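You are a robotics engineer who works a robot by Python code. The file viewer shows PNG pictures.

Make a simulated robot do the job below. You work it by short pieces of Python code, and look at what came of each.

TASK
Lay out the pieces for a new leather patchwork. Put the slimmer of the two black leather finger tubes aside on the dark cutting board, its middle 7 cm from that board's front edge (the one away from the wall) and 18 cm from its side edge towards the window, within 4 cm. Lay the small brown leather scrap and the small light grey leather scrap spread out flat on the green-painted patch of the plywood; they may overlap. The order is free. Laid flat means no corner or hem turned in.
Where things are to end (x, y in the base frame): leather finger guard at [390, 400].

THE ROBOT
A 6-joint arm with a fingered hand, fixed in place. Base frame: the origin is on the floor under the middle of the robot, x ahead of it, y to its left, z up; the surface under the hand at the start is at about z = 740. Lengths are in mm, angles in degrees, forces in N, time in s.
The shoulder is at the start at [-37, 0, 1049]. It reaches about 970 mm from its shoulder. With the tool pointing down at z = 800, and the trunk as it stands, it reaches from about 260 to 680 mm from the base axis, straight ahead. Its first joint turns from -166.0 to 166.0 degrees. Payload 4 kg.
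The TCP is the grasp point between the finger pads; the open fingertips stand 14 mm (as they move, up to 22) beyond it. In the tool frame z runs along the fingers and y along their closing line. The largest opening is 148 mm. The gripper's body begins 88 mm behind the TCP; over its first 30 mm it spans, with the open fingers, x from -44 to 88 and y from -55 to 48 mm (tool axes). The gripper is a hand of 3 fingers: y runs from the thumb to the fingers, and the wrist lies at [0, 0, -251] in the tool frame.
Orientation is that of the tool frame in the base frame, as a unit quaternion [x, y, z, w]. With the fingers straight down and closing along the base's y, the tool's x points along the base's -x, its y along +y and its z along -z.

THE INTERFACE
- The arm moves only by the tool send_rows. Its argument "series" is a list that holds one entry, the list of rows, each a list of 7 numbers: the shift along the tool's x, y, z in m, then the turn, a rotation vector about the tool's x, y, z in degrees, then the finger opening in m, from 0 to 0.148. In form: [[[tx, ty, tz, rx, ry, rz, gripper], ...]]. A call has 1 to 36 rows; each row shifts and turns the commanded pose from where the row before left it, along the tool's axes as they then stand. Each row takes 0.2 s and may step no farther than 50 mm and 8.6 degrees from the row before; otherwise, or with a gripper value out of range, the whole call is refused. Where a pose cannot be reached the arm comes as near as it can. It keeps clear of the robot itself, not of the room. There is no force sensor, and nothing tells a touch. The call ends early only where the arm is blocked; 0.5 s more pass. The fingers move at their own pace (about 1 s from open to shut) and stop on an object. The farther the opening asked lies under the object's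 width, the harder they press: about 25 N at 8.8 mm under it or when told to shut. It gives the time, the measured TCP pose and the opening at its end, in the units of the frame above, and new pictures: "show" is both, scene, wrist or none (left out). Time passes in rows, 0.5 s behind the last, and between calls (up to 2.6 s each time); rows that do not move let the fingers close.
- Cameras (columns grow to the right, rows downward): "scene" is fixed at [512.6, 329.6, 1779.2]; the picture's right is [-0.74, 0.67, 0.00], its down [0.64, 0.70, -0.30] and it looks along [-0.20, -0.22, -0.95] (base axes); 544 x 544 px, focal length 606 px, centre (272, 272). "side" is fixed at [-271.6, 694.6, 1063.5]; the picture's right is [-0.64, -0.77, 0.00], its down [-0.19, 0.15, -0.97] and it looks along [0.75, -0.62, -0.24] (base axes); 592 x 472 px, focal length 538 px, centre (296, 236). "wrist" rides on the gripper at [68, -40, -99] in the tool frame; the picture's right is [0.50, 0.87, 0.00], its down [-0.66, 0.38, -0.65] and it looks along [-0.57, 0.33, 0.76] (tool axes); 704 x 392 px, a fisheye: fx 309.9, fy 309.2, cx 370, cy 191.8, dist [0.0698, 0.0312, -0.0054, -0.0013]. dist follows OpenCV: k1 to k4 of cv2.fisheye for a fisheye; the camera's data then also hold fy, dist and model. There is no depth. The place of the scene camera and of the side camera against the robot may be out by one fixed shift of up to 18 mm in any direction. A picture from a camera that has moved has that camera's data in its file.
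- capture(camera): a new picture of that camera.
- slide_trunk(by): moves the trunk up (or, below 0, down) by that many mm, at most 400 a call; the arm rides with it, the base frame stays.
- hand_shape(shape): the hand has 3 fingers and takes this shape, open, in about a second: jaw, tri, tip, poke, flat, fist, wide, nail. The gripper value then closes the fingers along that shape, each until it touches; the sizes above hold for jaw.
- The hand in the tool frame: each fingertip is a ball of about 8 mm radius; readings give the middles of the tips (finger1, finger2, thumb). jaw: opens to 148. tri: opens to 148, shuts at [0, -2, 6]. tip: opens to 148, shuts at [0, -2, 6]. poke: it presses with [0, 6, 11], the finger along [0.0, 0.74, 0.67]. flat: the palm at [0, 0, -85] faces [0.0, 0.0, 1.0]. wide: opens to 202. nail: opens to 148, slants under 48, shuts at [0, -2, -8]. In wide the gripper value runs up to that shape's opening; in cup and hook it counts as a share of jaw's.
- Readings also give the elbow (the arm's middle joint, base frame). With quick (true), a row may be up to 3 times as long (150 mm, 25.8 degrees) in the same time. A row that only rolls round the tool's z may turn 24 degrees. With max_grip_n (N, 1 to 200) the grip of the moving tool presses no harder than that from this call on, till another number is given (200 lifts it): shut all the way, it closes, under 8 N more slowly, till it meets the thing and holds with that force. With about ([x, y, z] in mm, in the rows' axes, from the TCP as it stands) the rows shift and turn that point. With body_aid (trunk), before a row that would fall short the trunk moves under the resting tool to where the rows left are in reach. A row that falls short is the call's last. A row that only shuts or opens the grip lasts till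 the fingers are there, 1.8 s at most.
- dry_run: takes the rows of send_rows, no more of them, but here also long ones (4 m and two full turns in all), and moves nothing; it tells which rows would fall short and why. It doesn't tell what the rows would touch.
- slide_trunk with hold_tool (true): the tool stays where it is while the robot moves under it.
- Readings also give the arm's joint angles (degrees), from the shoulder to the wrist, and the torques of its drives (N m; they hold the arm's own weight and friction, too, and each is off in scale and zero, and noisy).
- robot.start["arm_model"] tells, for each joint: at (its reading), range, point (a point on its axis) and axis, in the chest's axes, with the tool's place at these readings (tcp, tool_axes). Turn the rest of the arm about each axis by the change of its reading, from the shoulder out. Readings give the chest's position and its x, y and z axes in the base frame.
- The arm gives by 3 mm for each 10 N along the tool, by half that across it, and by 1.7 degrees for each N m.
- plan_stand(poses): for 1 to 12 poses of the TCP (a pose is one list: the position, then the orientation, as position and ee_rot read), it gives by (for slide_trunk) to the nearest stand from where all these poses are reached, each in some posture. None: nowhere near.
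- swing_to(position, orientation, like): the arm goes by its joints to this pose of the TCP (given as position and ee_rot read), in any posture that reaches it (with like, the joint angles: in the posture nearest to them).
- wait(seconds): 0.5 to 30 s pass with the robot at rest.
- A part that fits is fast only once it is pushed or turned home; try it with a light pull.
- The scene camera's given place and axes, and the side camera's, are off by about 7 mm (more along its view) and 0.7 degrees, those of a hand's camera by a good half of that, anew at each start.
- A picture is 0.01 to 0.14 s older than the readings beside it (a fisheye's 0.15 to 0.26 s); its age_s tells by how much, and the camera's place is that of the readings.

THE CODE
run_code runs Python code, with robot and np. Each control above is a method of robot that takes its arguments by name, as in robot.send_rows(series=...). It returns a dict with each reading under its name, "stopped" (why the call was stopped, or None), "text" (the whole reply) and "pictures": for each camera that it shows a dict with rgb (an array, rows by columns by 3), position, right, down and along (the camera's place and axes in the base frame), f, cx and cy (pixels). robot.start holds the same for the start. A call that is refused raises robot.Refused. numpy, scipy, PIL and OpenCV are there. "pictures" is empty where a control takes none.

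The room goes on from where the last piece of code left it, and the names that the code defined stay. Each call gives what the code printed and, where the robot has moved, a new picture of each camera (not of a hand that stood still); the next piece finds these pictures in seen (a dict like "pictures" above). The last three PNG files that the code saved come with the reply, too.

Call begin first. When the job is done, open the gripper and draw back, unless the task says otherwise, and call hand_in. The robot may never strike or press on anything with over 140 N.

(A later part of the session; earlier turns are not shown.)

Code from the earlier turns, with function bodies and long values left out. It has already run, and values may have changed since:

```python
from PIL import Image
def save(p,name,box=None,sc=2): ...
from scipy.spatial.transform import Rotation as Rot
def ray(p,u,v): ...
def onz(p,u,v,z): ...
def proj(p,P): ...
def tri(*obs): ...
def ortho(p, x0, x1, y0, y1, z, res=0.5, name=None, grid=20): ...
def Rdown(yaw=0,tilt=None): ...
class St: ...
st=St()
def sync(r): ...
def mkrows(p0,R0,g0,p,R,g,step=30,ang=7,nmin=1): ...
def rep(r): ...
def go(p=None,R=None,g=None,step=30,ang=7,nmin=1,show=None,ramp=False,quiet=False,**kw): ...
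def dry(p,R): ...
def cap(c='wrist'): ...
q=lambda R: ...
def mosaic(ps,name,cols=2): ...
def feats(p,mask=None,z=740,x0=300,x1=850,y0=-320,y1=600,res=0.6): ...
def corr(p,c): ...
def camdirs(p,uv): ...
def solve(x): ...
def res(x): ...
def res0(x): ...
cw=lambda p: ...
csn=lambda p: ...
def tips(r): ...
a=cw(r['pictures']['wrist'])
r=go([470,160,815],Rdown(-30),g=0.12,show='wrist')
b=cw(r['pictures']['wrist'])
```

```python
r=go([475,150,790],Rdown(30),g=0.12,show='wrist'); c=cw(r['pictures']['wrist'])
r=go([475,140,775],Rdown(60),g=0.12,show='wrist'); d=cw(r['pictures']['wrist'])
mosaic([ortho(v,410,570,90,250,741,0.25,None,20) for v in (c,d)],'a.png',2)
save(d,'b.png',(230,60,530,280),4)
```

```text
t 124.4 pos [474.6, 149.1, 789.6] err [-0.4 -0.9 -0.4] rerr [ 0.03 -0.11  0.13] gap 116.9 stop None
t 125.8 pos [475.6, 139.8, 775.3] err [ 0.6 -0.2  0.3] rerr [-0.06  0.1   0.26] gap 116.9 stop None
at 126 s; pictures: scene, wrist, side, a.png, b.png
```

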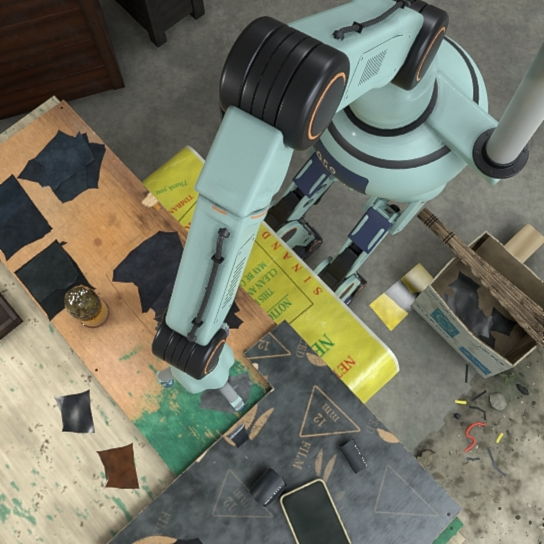

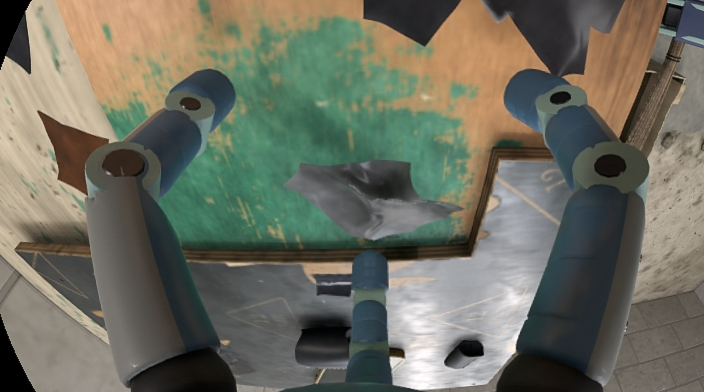

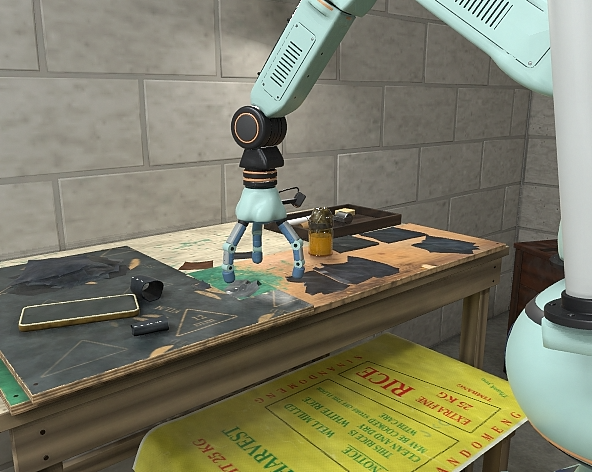

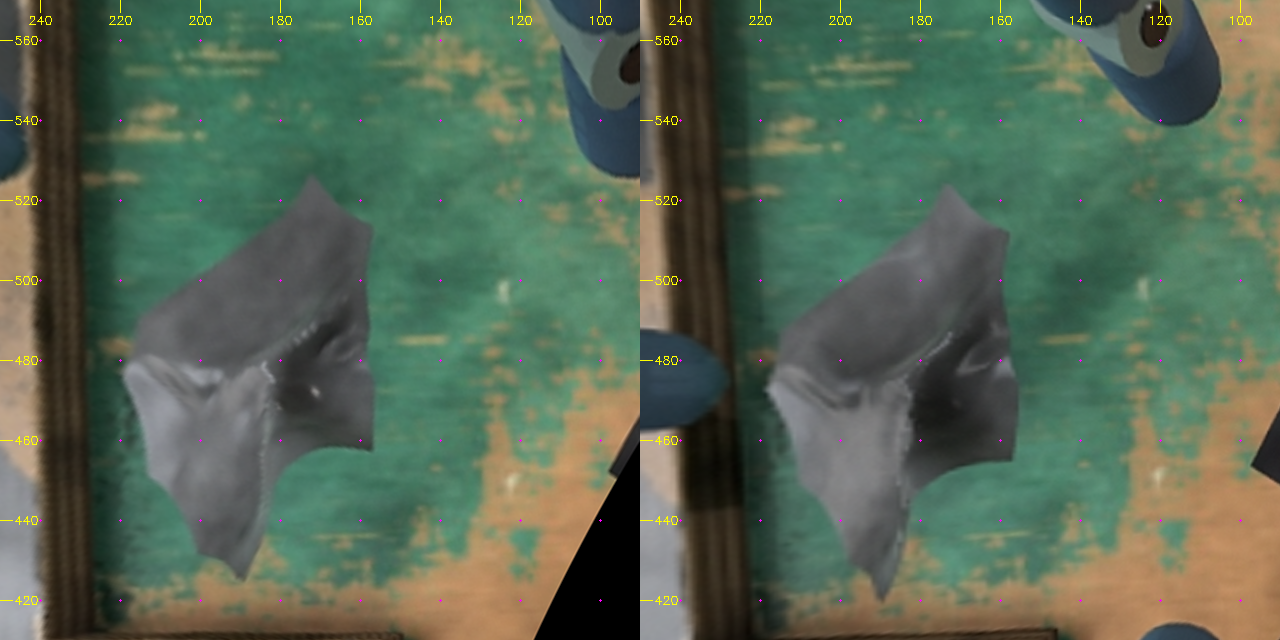

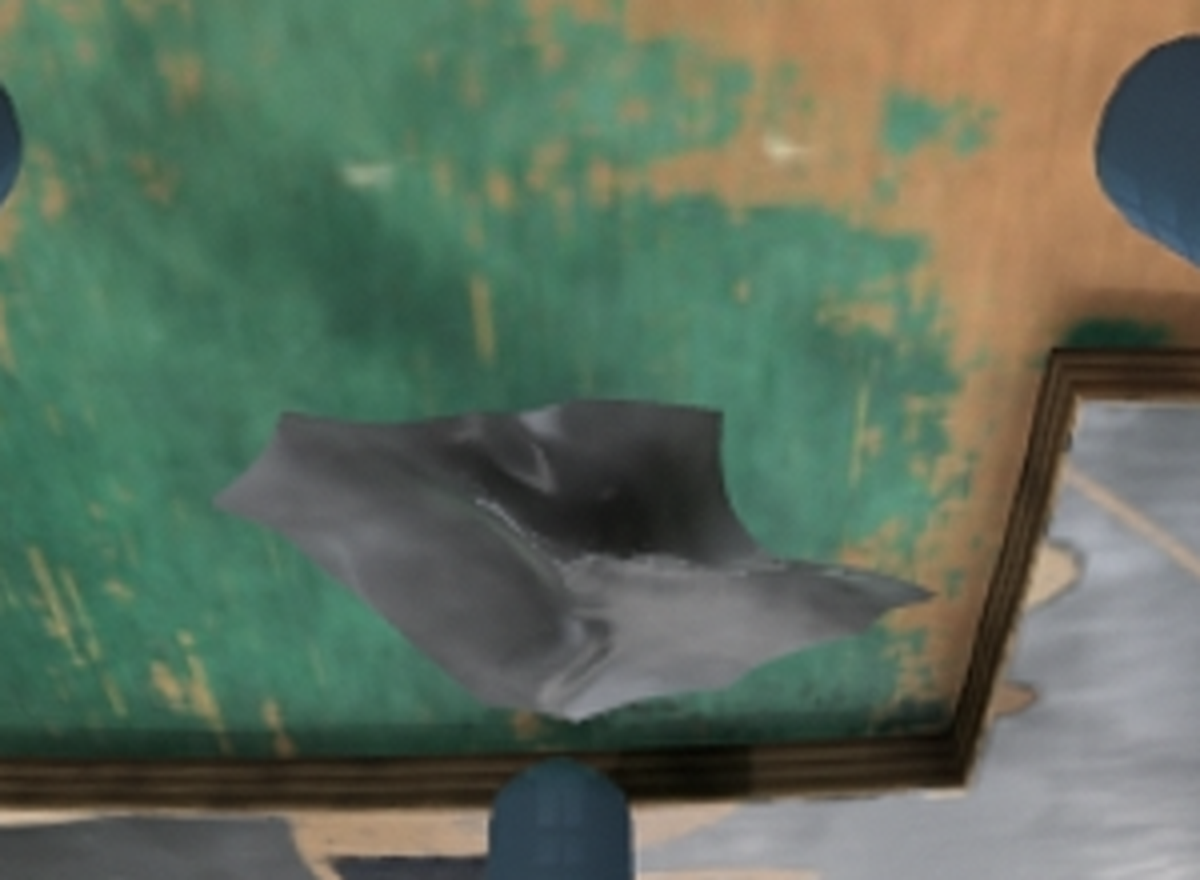

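```python
go([474,176,790],Rdown(0),g=0.012)
r=go([474,176,760],step=6,show='wrist'); a=r['pictures']['wrist']; print(r['joint torques'],r['fingertips'])
r=go([474,176,753],step=2,show='wrist'); b=r['pictures']['wrist']; print(r['joint torques'],r['fingertips'])
r=go([474,176,755],g=0.04,show='wrist'); c=r['pictures']['wrist']; print(r['joint torques'],r['fingertips'])
mosaic([a,b,c],'a.png')
```

```text
t 128.0 pos [475.3, 174.9, 788.6] err [ 1.3 -1.1 -1.4] rerr [ 0.   -0.11 -0.23] gap 14.2 stop None
t 129.4 pos [474.5, 176.0, 759.7] err [ 0.5  0.  -0.3] rerr [ 0.   -0.11  0.  ] gap 12.1 stop None
[-3.19, -19.03, 0.22, -6.38, -0.17, -0.12, -0.29] [[11.7, 7.2, 5.9], [-12.1, 7.7, 5.8], [-0.2, -14.1, 6.0]]
t 130.3 pos [475.0, 174.7, 755.5] err [ 1.  -1.3  2.5] rerr [ 0.   -0.23  0.  ] gap 12.8 stop None
[-3.39, -15.02, 0.23, -5.41, -0.14, -0.33, -0.27] [[12.5, 5.3, 5.3], [-12.1, 7.7, 5.8], [-0.2, -14.1, 6.0]]
t 131.0 pos [475.2, 174.5, 755.2] err [ 1.2 -1.5  0.2] rerr [ 0.   -0.11  0.  ] gap 54.1 stop None
[-3.34, -17.8, 0.08, -5.68, 0.04, 0.13, -0.36] [[26.4, 16.1, 4.4], [-29.3, 17.2, 4.6], [0.1, -34.0, 5.0]]
at 131 s; pictures: scene, wrist, side, a.png
```

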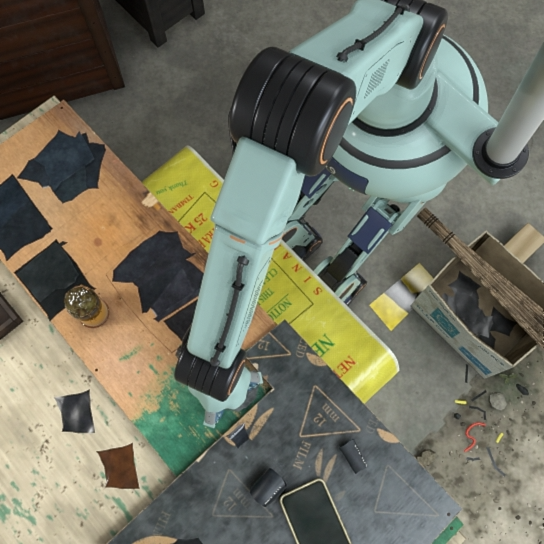

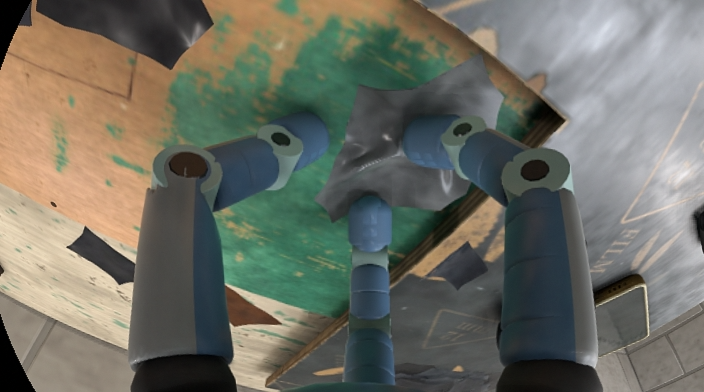

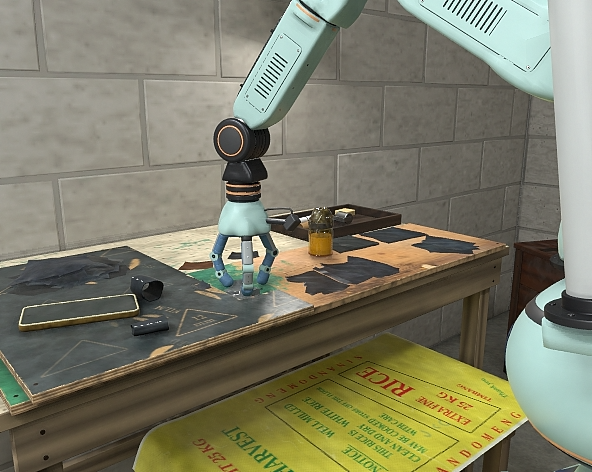

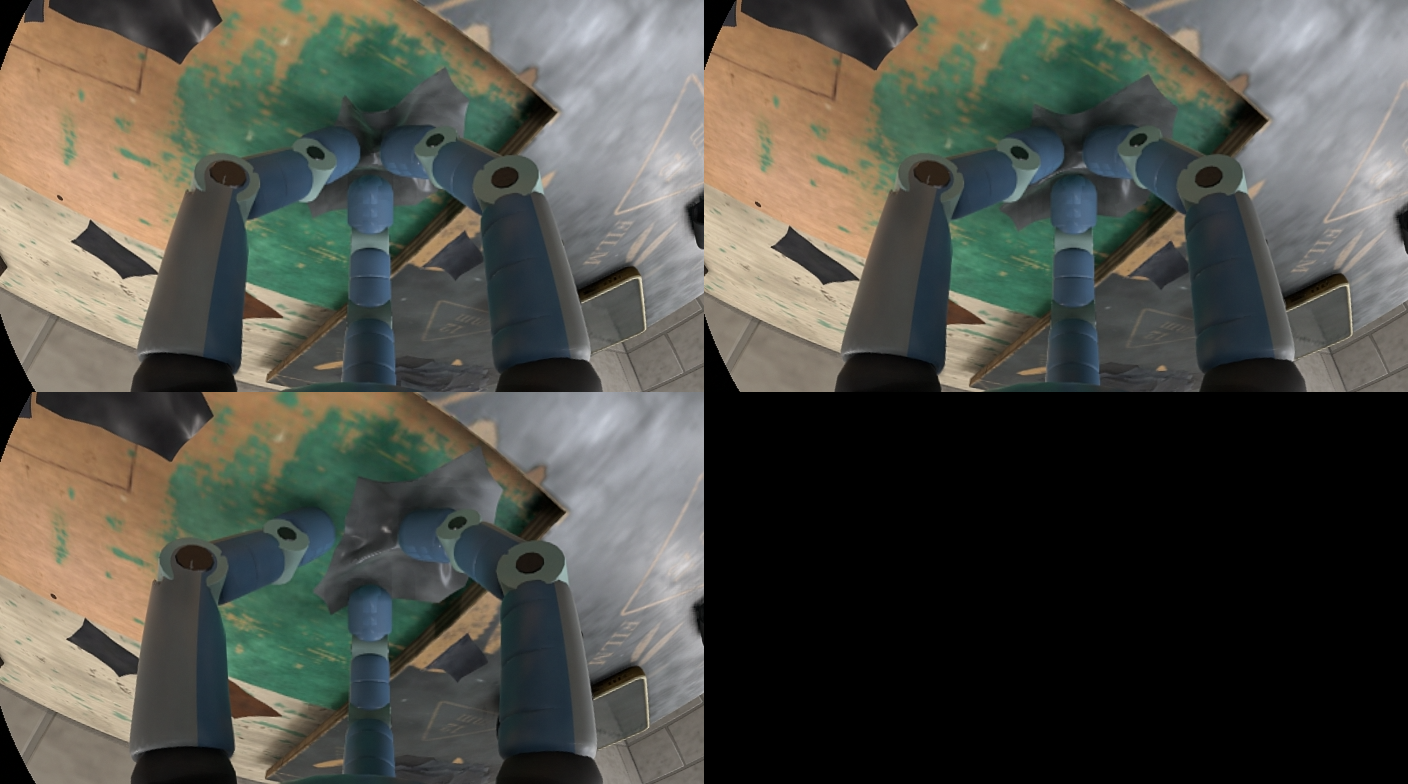

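```python
go([474,176,775],step=6)
r=go([470,180,790],g=0.11,show='wrist'); a=cw(r['pictures']['wrist'])
r=go([465,175,790],Rdown(60),show='wrist'); b=cw(r['pictures']['wrist'])
r=go([465,185,790],Rdown(-60),show='wrist'); c=cw(r['pictures']['wrist'])
r=go([465,185,790],Rdown(-135),show='wrist'); d=cw(r['pictures']['wrist'])
mosaic([ortho(v,400,540,120,240,741,0.2,None,20) for v in (a,b,c,d)],'a.png',2)
```

```text
t 133.1 pos [475.1, 175.3, 775.7] err [ 1.1 -0.7  0.7] rerr [ 0.   -0.23  0.  ] gap 40.2 stop None
t 133.7 pos [469.8, 179.9, 790.0] err [-0.2 -0.1  0. ] rerr [ 0.   -0.23  0.  ] gap 97.7 stop None
t 136.0 pos [465.8, 175.9, 789.2] err [ 0.8  0.9 -0.8] rerr [-0.04 -0.16  0.  ] gap 106.7 stop None
t 140.0 pos [465.2, 185.4, 788.7] err [ 0.2  0.4 -1.3] rerr [-0.3   0.17 -0.1 ] gap 106.7 stop None
t 142.5 pos [466.1, 185.8, 790.1] err [1.1 0.8 0.1] rerr [-0.11 -0.04 -0.08] gap 106.7 stop None
at 143 s; pictures: scene, wrist, side, a.png
```

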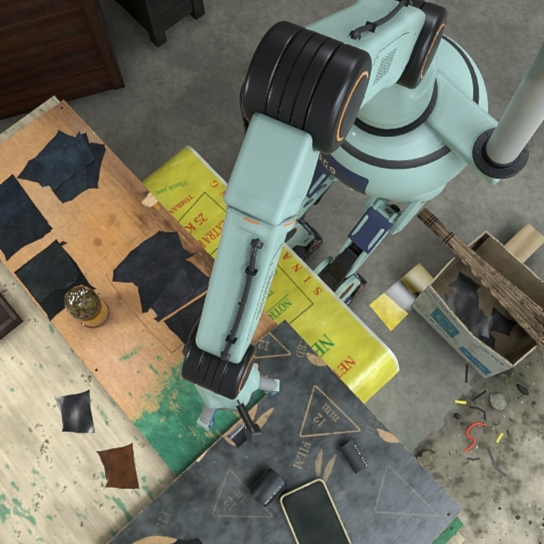

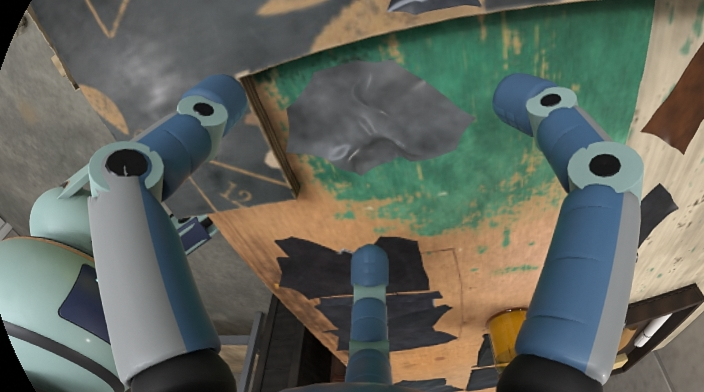

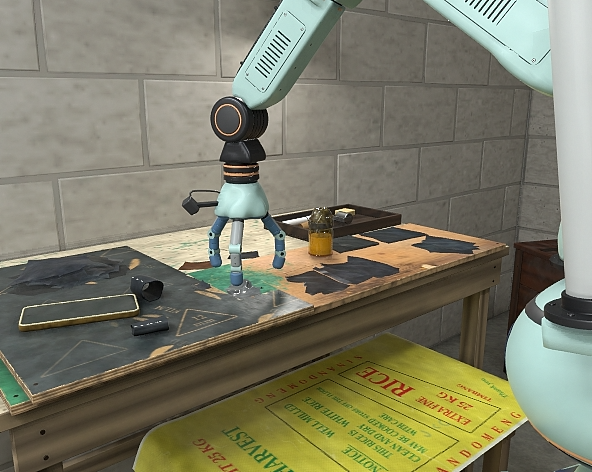

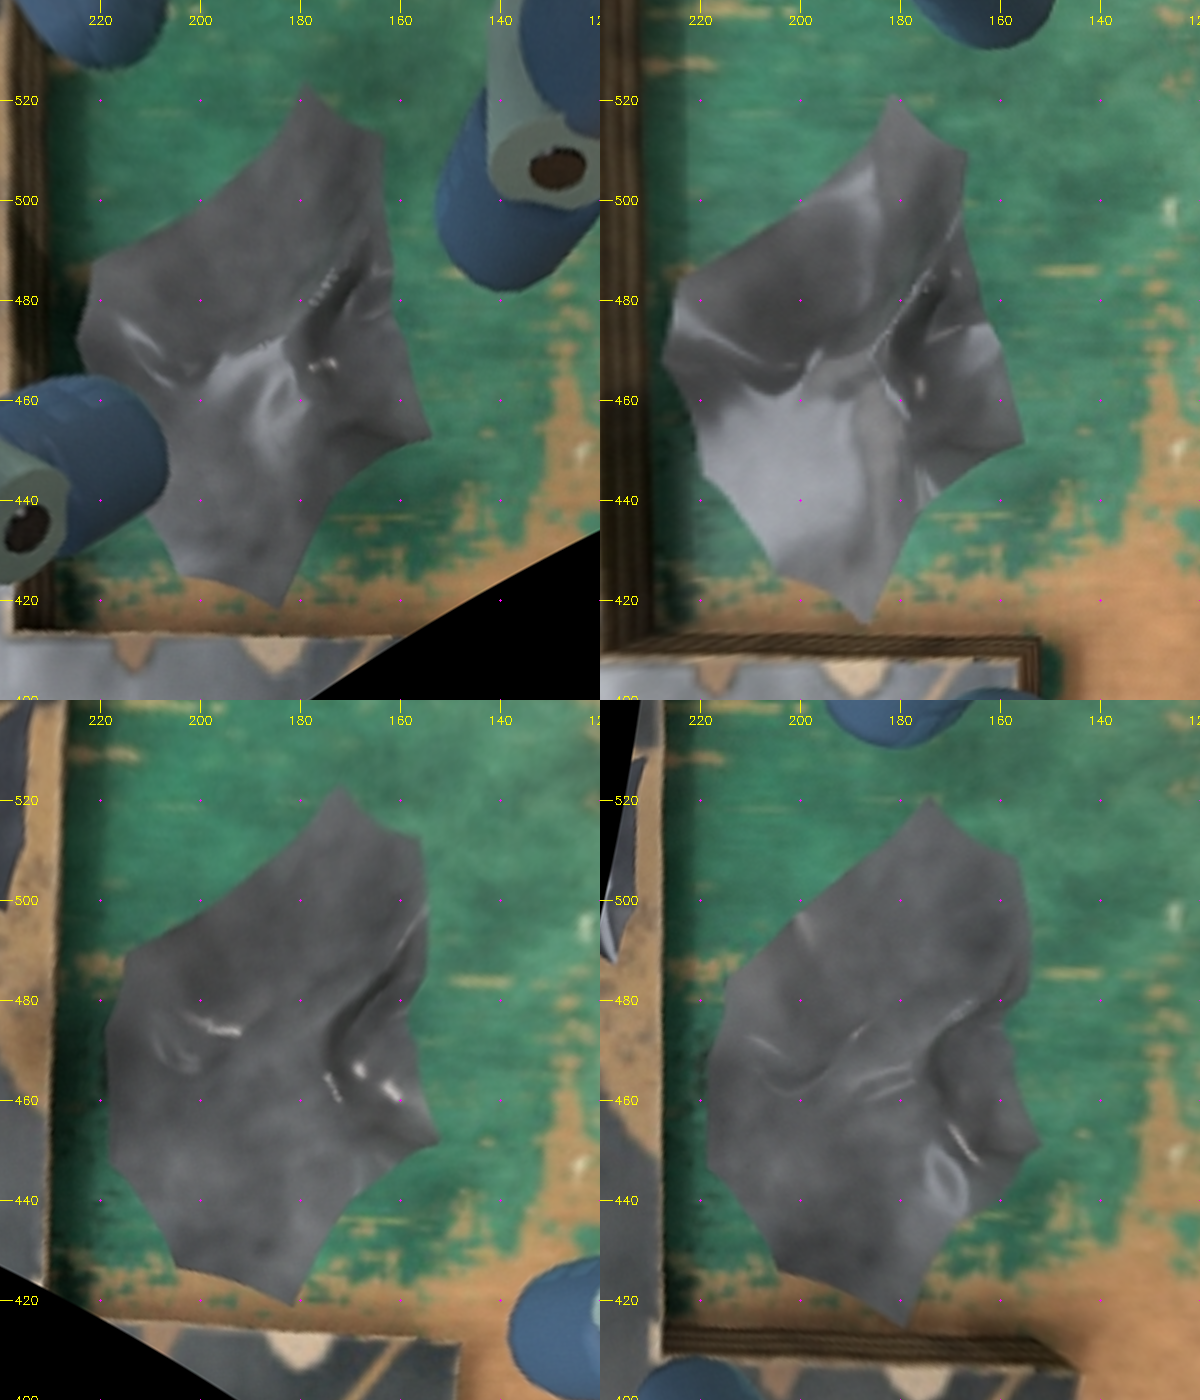

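```python
go([465,160,810],Rdown(-30),ang=8)
go([465,150,810],Rdown(60),ang=8)
Rt=Rdown(60,[38,0,0])
print(Rt.apply([68,-40,-99]),Rt.apply([0,0,-251]))
print(dry([465,150,785],Rt))
```

```text
t 145.8 pos [467.3, 160.2, 810.8] err [2.3 0.2 0.8] rerr [-0.25 -0.05 -0.13] gap 106.7 stop None
t 148.7 pos [465.0, 149.4, 808.9] err [ 0.  -0.6 -1.1] rerr [-0.1  -0.06  0.  ] gap 106.8 stop None
[   0.64 -123.12   29.44] [   0.   -154.53  197.79]
would fall short: row 4, 5 (row 4: joint 6 at its end (1 is at the shoulder); short by 6.0 mm and 8.0 degrees; another posture of the arm reaches the last pose; with body_aid the robot looks for a place from which the rows are in reach)
fingertips at the last pose, as now bent (base frame): [[412.0, 129.0, 760.0], [466.0, 203.0, 817.0], [520.0, 129.0, 760.0]]
at 149 s; pictures: scene, wrist, side
```

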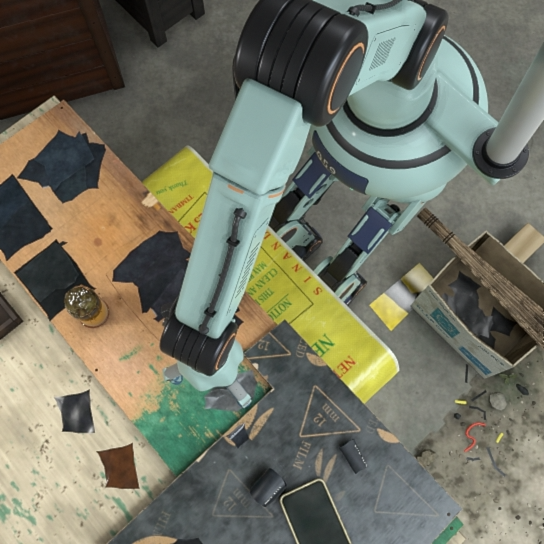

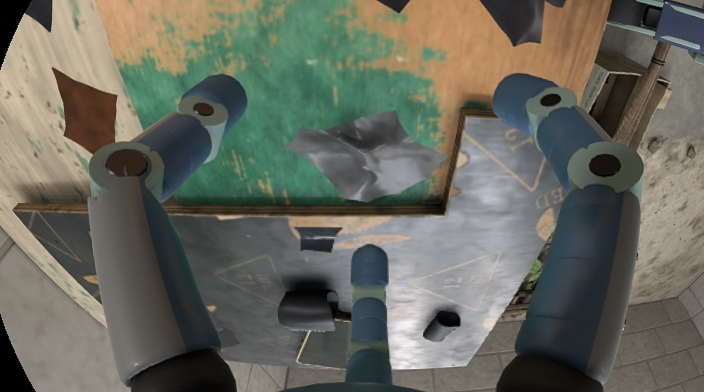

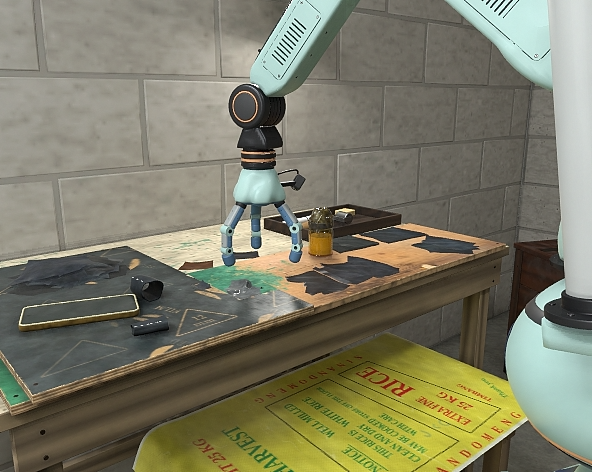

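```python
def Rlean(yaw,t):
    R=Rdown(yaw); c=R.apply([68,-40,0]); c/=np.linalg.norm(c)
    return Rot.from_rotvec(np.cross([0,0,1],c)*np.radians(t))*R
Rt=Rlean(45,35)
go([475,160,815],Rdown(45))
txt=dry([475,160,790],Rt);print(txt)
if txt.startswith('every'):
    r=go([475,160,790],Rt,show='wrist',ang=6); a=cw(r['pictures']['wrist']); print(a['position'])
    save(a,'a.png',(220,0,560,220),4)
```

```text
t 149.7 pos [474.7, 160.3, 813.5] err [-0.3  0.3 -1.5] rerr [-0.19  0.17 -0.08] gap 106.8 stop None
would fall short: row 5 (row 5: joint 6 at its end (1 is at the shoulder); short by 5.0 mm and 7.0 degrees; another posture of the arm reaches the last pose; with body_aid the robot looks for a place from which the rows are in reach)
fingertips at the last pose, as now bent (base frame): [[418.0, 153.0, 766.0], [490.0, 213.0, 820.0], [523.0, 124.0, 766.0]]
at 150 s; pictures: scene, wrist, side
```

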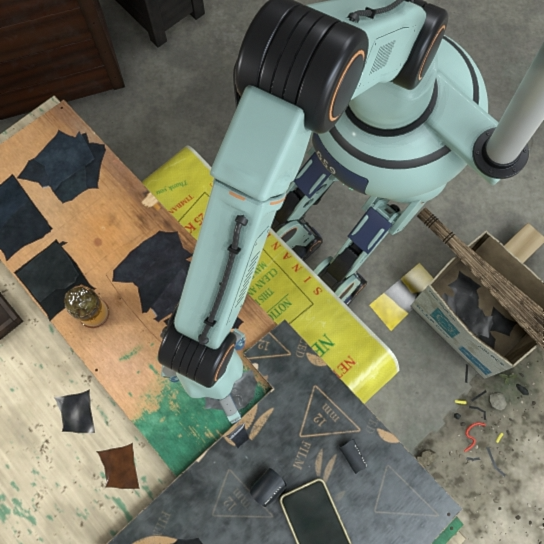

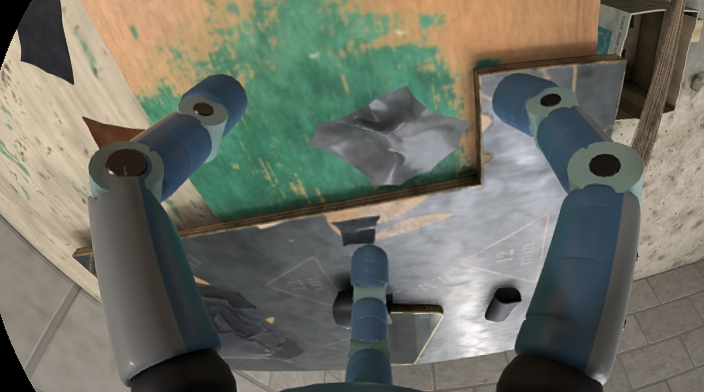

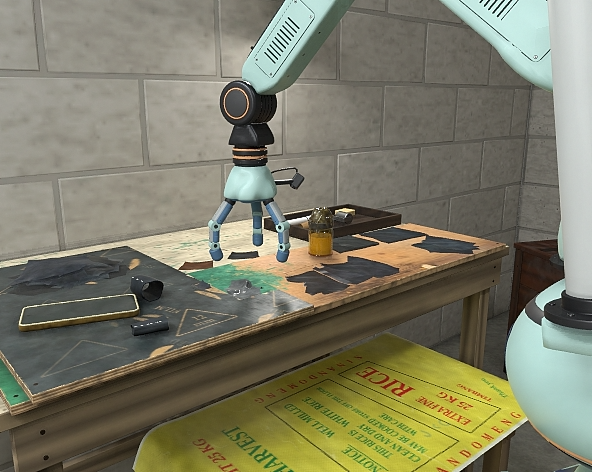

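```python
Rt=Rlean(30,35)
go([480,165,815],Rdown(30))
txt=dry([485,170,793],Rt);print(txt)
if txt.startswith('every'):
    r=go([485,170,793],Rt,show='wrist',ang=6); a=cw(r['pictures']['wrist']); print(a['position'])
    save(a,'a.png',(260,0,600,220),4)
```

```text
t 150.8 pos [480.5, 164.6, 813.3] err [ 0.5 -0.4 -1.7] rerr [-0.03  0.11 -0.2 ] gap 106.8 stop None
would fall short: row 5 (row 5: joint 6 at its end (1 is at the shoulder); short by 5.0 mm and 7.0 degrees; another posture of the arm reaches the last pose; with body_aid the robot looks for a place from which the rows are in reach)
fingertips at the last pose, as now bent (base frame): [[428.0, 178.0, 769.0], [513.0, 217.0, 823.0], [522.0, 123.0, 769.0]]
at 151 s; pictures: scene, wrist, side
```

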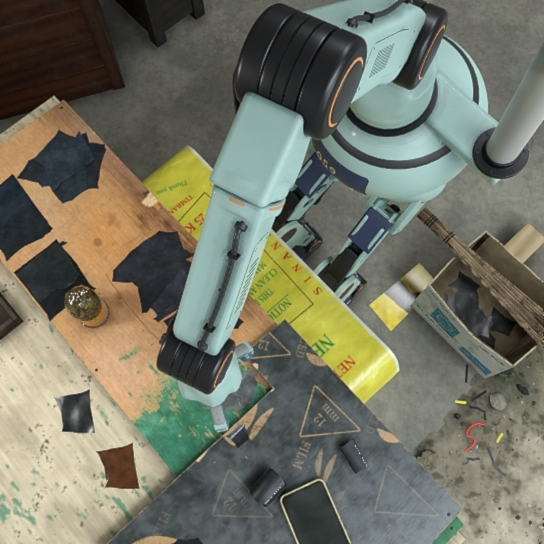

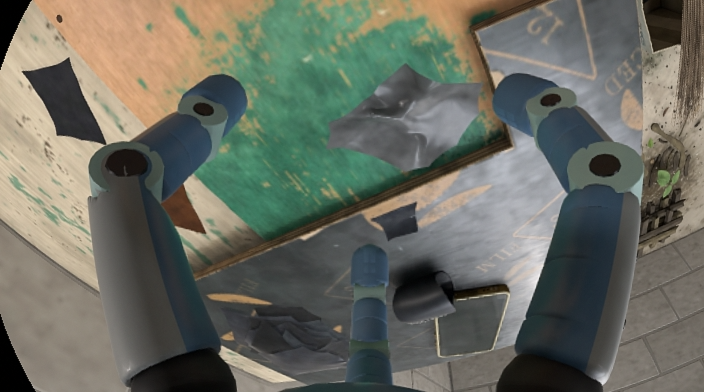

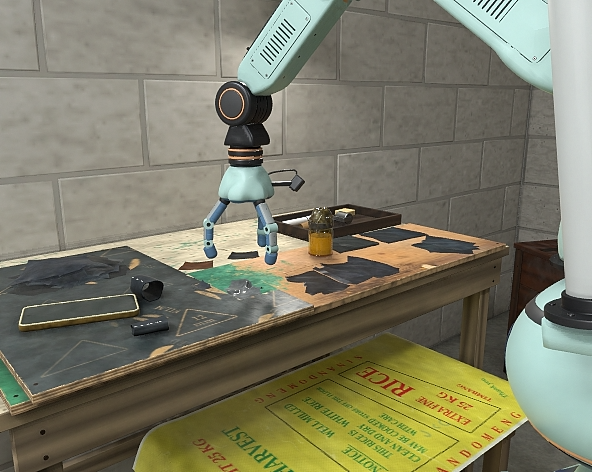

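```python
Rt=Rlean(35,24)
txt=dry([465,135,785],Rt);print(txt)
if txt.startswith('every'):
    r=go([465,135,785],Rt,show='wrist',ang=6); a=cw(r['pictures']['wrist']); print(a['position'])
    save(a,'a.png',(260,30,560,230),4)
```

```text
every row is in reach
fingertips at the last pose, as now bent (base frame): [[406.0, 134.0, 766.0], [491.0, 189.0, 804.0], [504.0, 88.0, 766.0]]
t 152.3 pos [467.6, 135.5, 783.3] err [ 2.6  0.5 -1.7] rerr [-0.15  0.33  0.03] gap 106.8 stop None
[421.12  36.59 843.23]
at 152 s; pictures: scene, wrist, side, a.png
```

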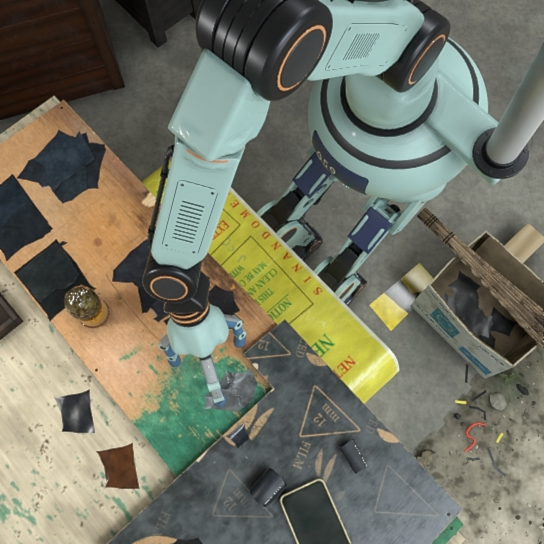

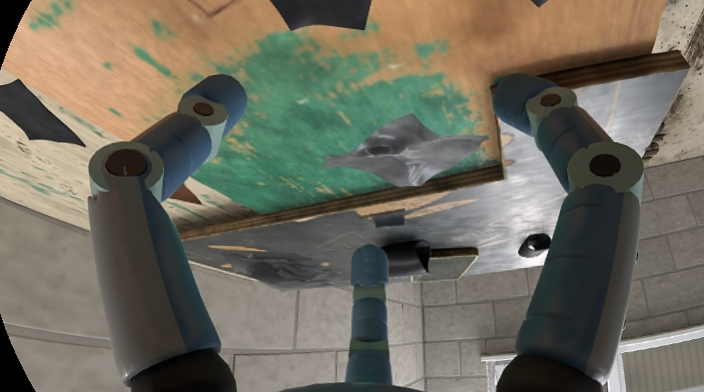

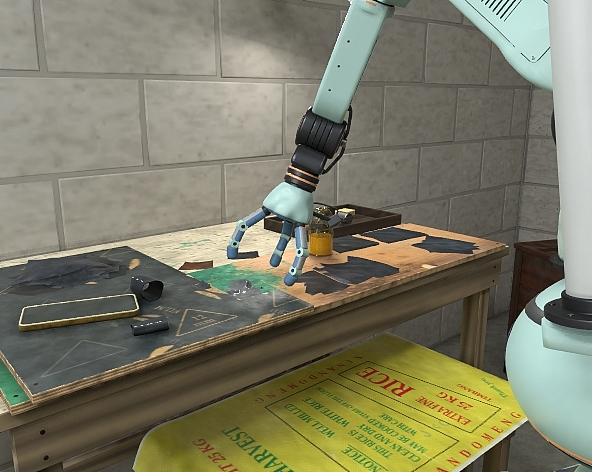

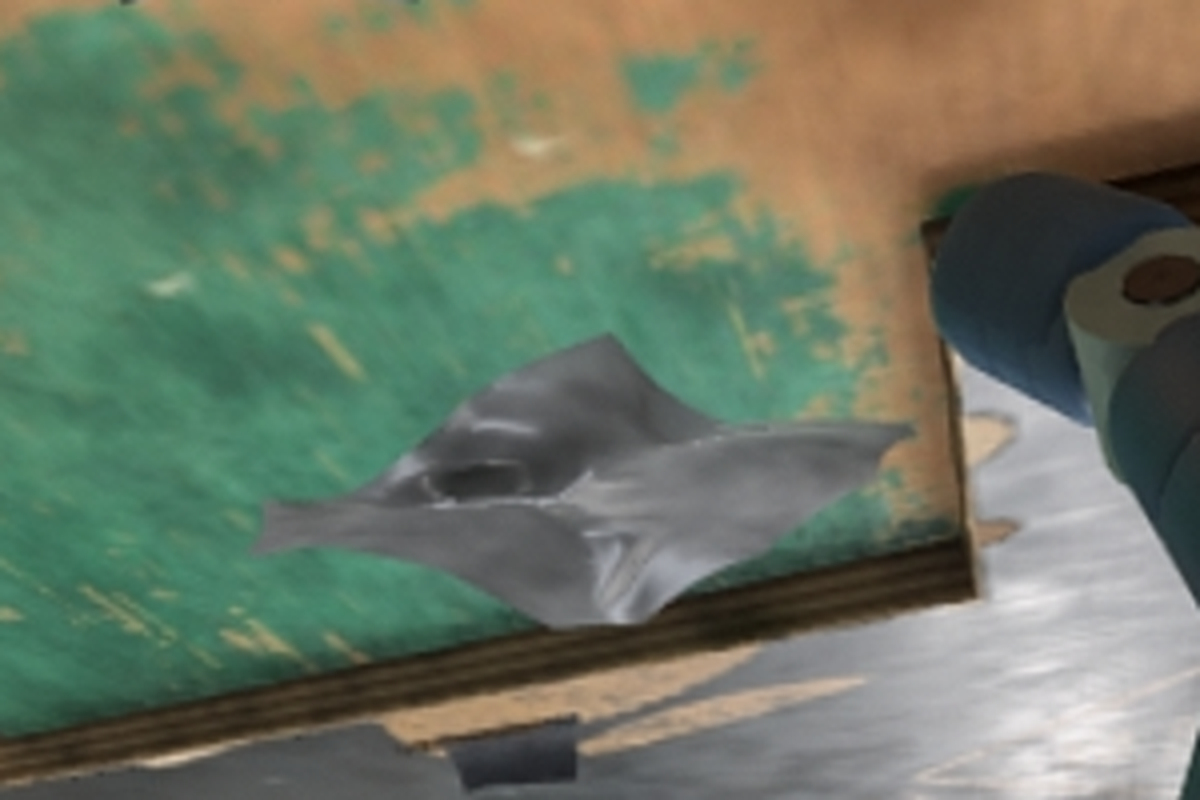

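```python
go([467,150,805],Rdown(0),g=0.014,ang=6)
go([467,190,775],step=15)
r=go([467,190,754],step=4,show='wrist'); a=r['pictures']['wrist']; print(r['joint torques'])
r=go([505,185,754],step=5,show='wrist'); b=r['pictures']['wrist']; print(r['joint torques'])
r=go([520,155,754],step=5,show='wrist'); c=r['pictures']['wrist']; print(r['joint torques'])
go([520,155,775],step=6)
r=go([520,150,790],g=0.10,nmin=4,show='wrist'); d=r['pictures']['wrist']
mosaic([a,b,c,d],'a.png')
ortho(cw(d),450,590,90,220,741,0.2,'b.png',20);
```

```text
t 154.4 pos [468.7, 148.3, 803.1] err [ 1.7 -1.7 -1.9] rerr [-0.34  0.23 -0.23] gap 15.6 stop None
t 155.6 pos [467.1, 189.1, 772.0] err [ 0.1 -0.9 -3. ] rerr [-0.34  0.23 -0.23] gap 13.7 stop None
t 157.0 pos [467.3, 189.5, 755.7] err [ 0.3 -0.5  1.7] rerr [-0.23  0.    0.  ] gap 13.9 stop None
[-3.03, -15.9, 0.09, -4.66, -0.21, 0.16, -0.27]
t 159.0 pos [506.4, 185.4, 756.1] err [1.4 0.4 2.1] rerr [-0.23  0.23 -0.11] gap 13.5 stop None
[-2.71, -17.5, 0.23, -6.11, -0.29, -0.61, -0.27]
t 160.9 pos [520.6, 155.5, 756.1] err [0.6 0.5 2.1] rerr [-0.11 -0.23 -0.11] gap 13.8 stop None
[-2.31, -17.45, 0.04, -5.31, -0.45, -0.12, -0.29]
t 162.0 pos [521.1, 154.8, 774.2] err [ 1.1 -0.2 -0.8] rerr [-0.23 -0.11 -0.11] gap 13.4 stop None
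t 163.2 pos [520.6, 150.1, 789.3] err [ 0.6  0.1 -0.7] rerr [-0.23 -0.11 -0.11] gap 98.2 stop None
at 163 s; pictures: scene, wrist, side, a.png, b.png
```

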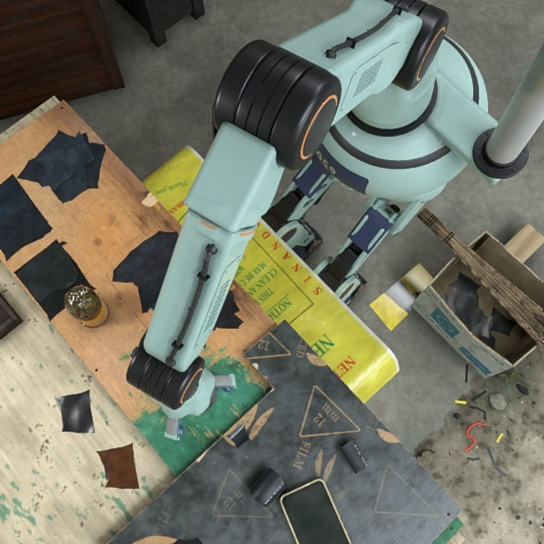

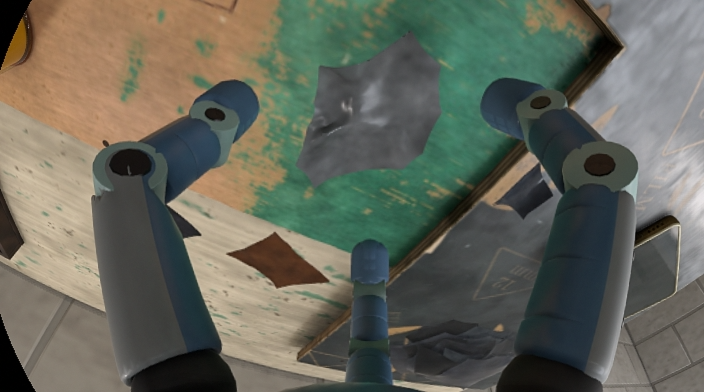

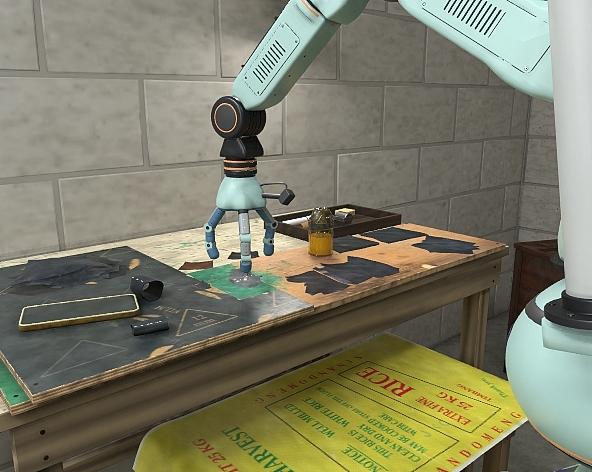

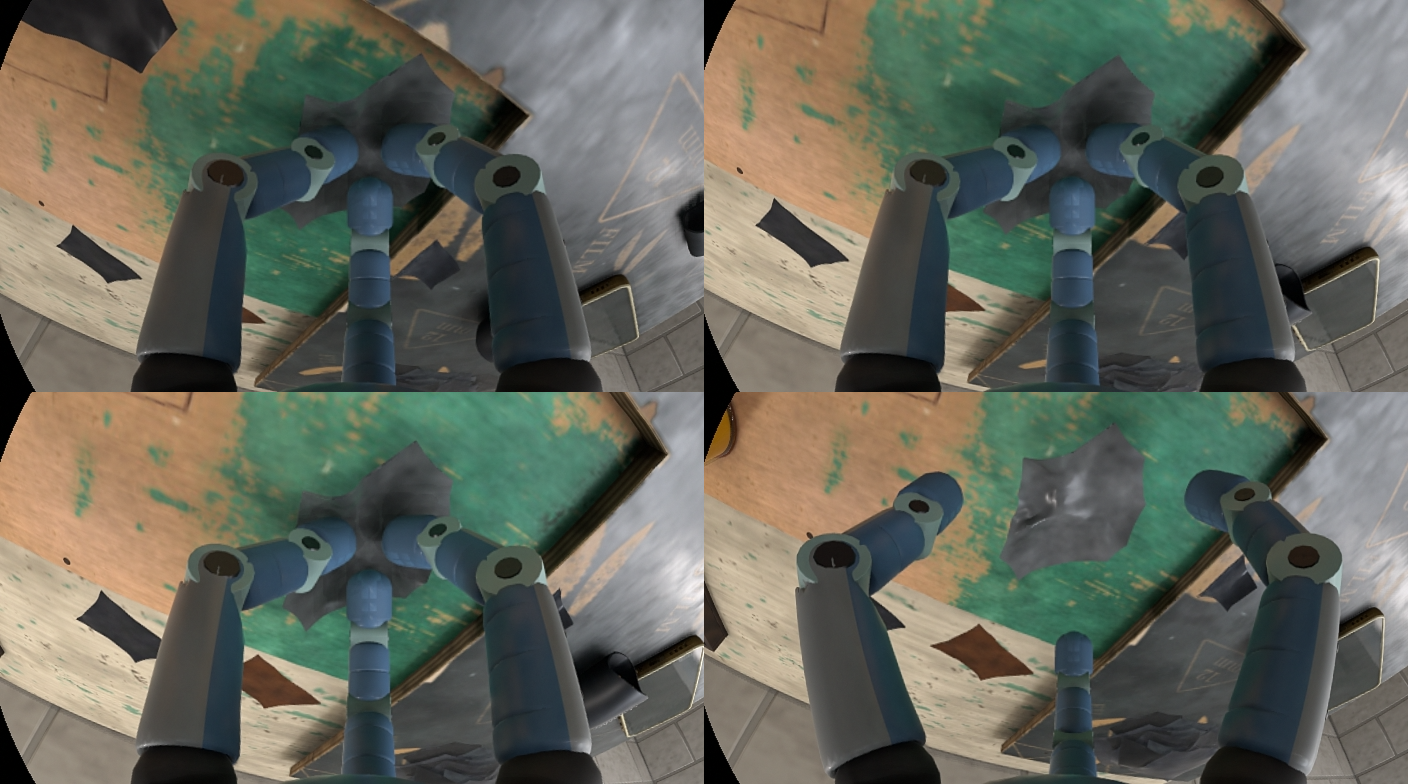

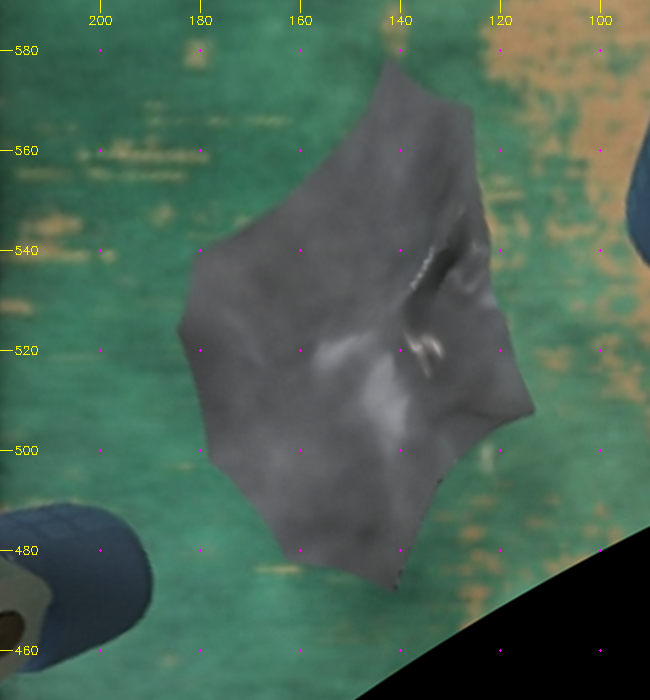

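```python
go([520,150,810],step=15)
r=robot.hand_shape(shape='poke'); st.g=0.148; print(r['finger_gap'],r['fingertips'])
r=go(nmin=2,show='wrist'); print(r['fingertips'])
save(cap('side'),'b.png',(170,170,330,310),6)
```

```text
t 164.0 pos [521.5, 150.5, 809.1] err [ 1.5  0.5 -0.9] rerr [-0.23 -0.11 -0.11] gap 98.2 stop None
0.2 [[15.3, 8.8, -28.8], [-15.6, 9.5, -31.3], [-0.9, 2.0, 5.9]]
t 166.2 pos [521.6, 150.5, 809.0] err [ 1.6  0.5 -1. ] rerr [-0.23 -0.11 -0.11] gap 0.2 stop None
[[15.7, 10.4, -31.8], [-16.1, 9.4, -33.5], [-0.1, 0.3, 5.9]]
at 166 s; pictures: scene, wrist, side, b.png
```

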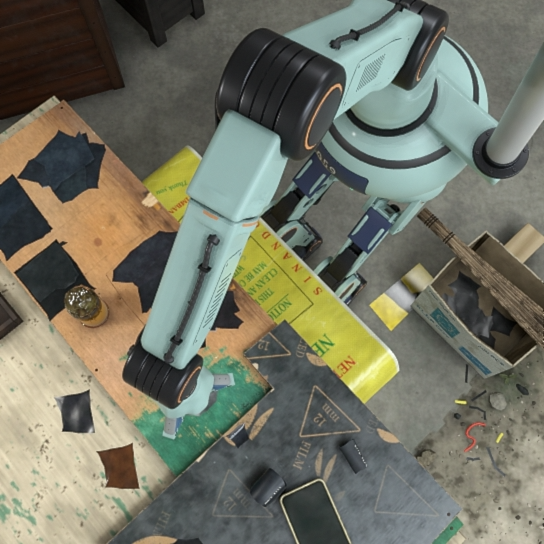

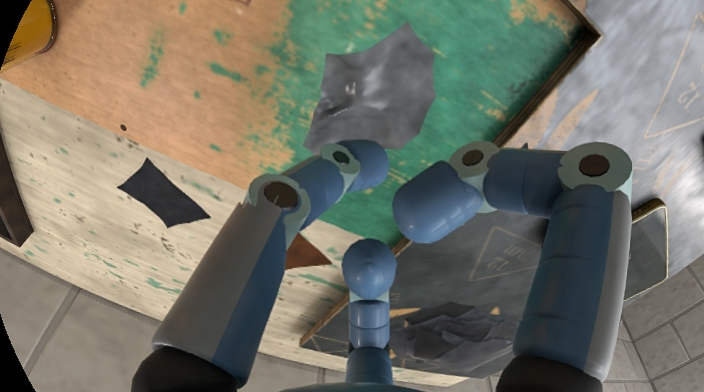

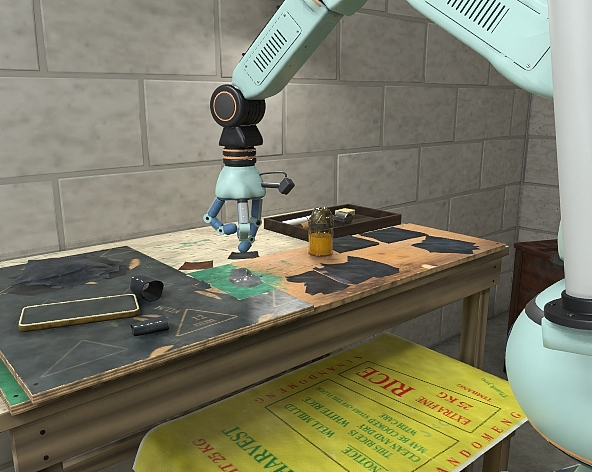

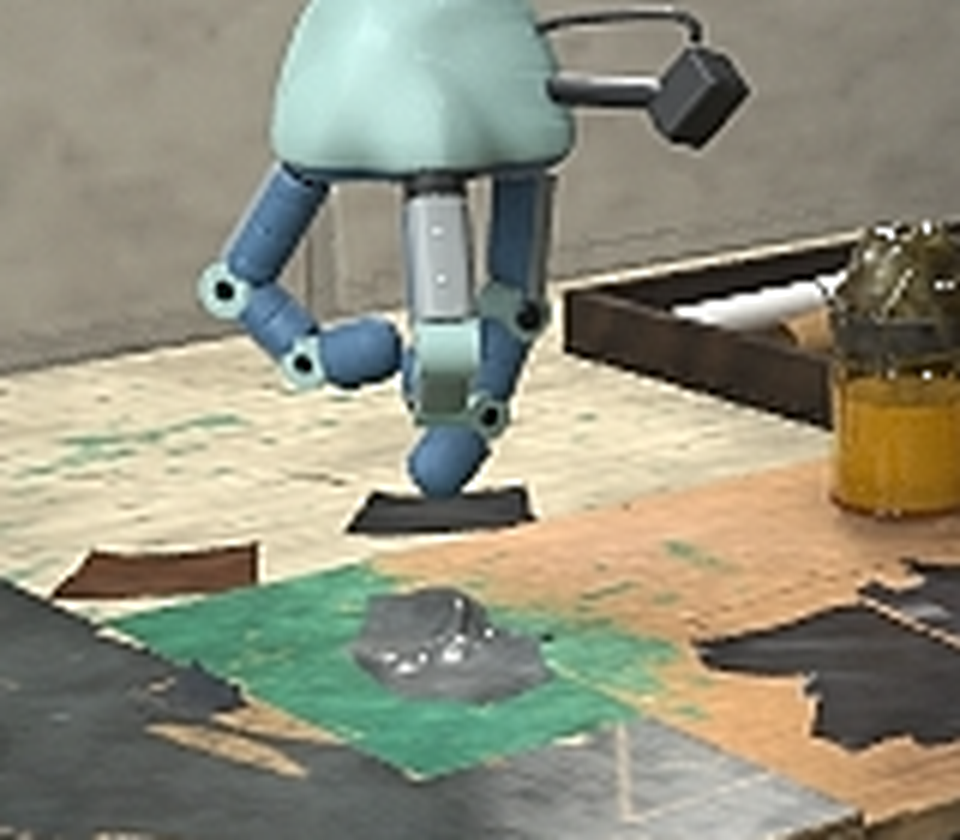

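```python
go([532,130,790],Rdown(70),ang=8)
ims=[]
def shot(r): ims.append(cw(r['pictures']['wrist'])); print('   tq',r['joint torques'][1],r['joint torques'][3],'tip',tips(r)[2])
shot(go([532,130,768],step=8,show='wrist'))
shot(go([532,130,759],step=3,show='wrist'))
shot(go([532,130,756],step=3,show='wrist'))
shot(go([530,140,756],step=3,show='wrist'))
shot(go([528,150,756],step=3,show='wrist'))
shot(go([526,160,756],step=3,show='wrist'))
def crops(ims,name,box=(250,60,500,260),sc=2.2,cols=3):
    mosaic([np.array(Image.fromarray(p['rgb']).crop(box).resize((int((box[2]-box[0])*sc),int((box[3]-box[1])*sc)),Image.LANCZOS)) for p in ims],name,cols)
crops(ims,'a.png')
```

```text
t 168.6 pos [531.2, 130.6, 789.2] err [-0.8  0.6 -0.8] rerr [-0.23  0.12 -0.2 ] gap 0.2 stop None
t 169.7 pos [533.1, 129.7, 768.5] err [ 1.1 -0.3  0.5] rerr [-0.23  0.12 -0.2 ] gap 0.2 stop None
   tq -20.97 -6.9 tip [532.84 129.87 762.6 ]
t 170.5 pos [533.0, 130.5, 759.2] err [1.  0.5 0.2] rerr [-0.23  0.12 -0.2 ] gap 0.2 stop None
   tq -20.48 -7.13 tip [532.74 130.67 753.3 ]
t 171.2 pos [532.1, 129.7, 757.0] err [ 0.1 -0.3  1. ] rerr [-0.23  0.12 -0.2 ] gap 0.2 stop None
   tq -20.92 -6.74 tip [531.84 129.87 751.1 ]
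t 172.2 pos [530.8, 139.6, 756.9] err [ 0.8 -0.4  0.9] rerr [-0.23  0.12 -0.2 ] gap 0.2 stop None
   tq -20.15 -7.03 tip [530.54 139.77 751.  ]
t 173.5 pos [527.7, 152.1, 756.3] err [-0.3  2.1  0.3] rerr [-0.23  0.12 -0.2 ] gap 0.2 stop None
   tq -19.16 -6.39 tip [526.1  151.81 750.2 ]
t 174.6 pos [527.9, 161.1, 755.2] err [ 1.9  1.1 -0.8] rerr [-0.32  0.06 -0.2 ] gap 0.2 stop None
   tq -19.06 -6.57 tip [527.13 161.03 749.1 ]
at 175 s; pictures: scene, wrist, side, a.png
```

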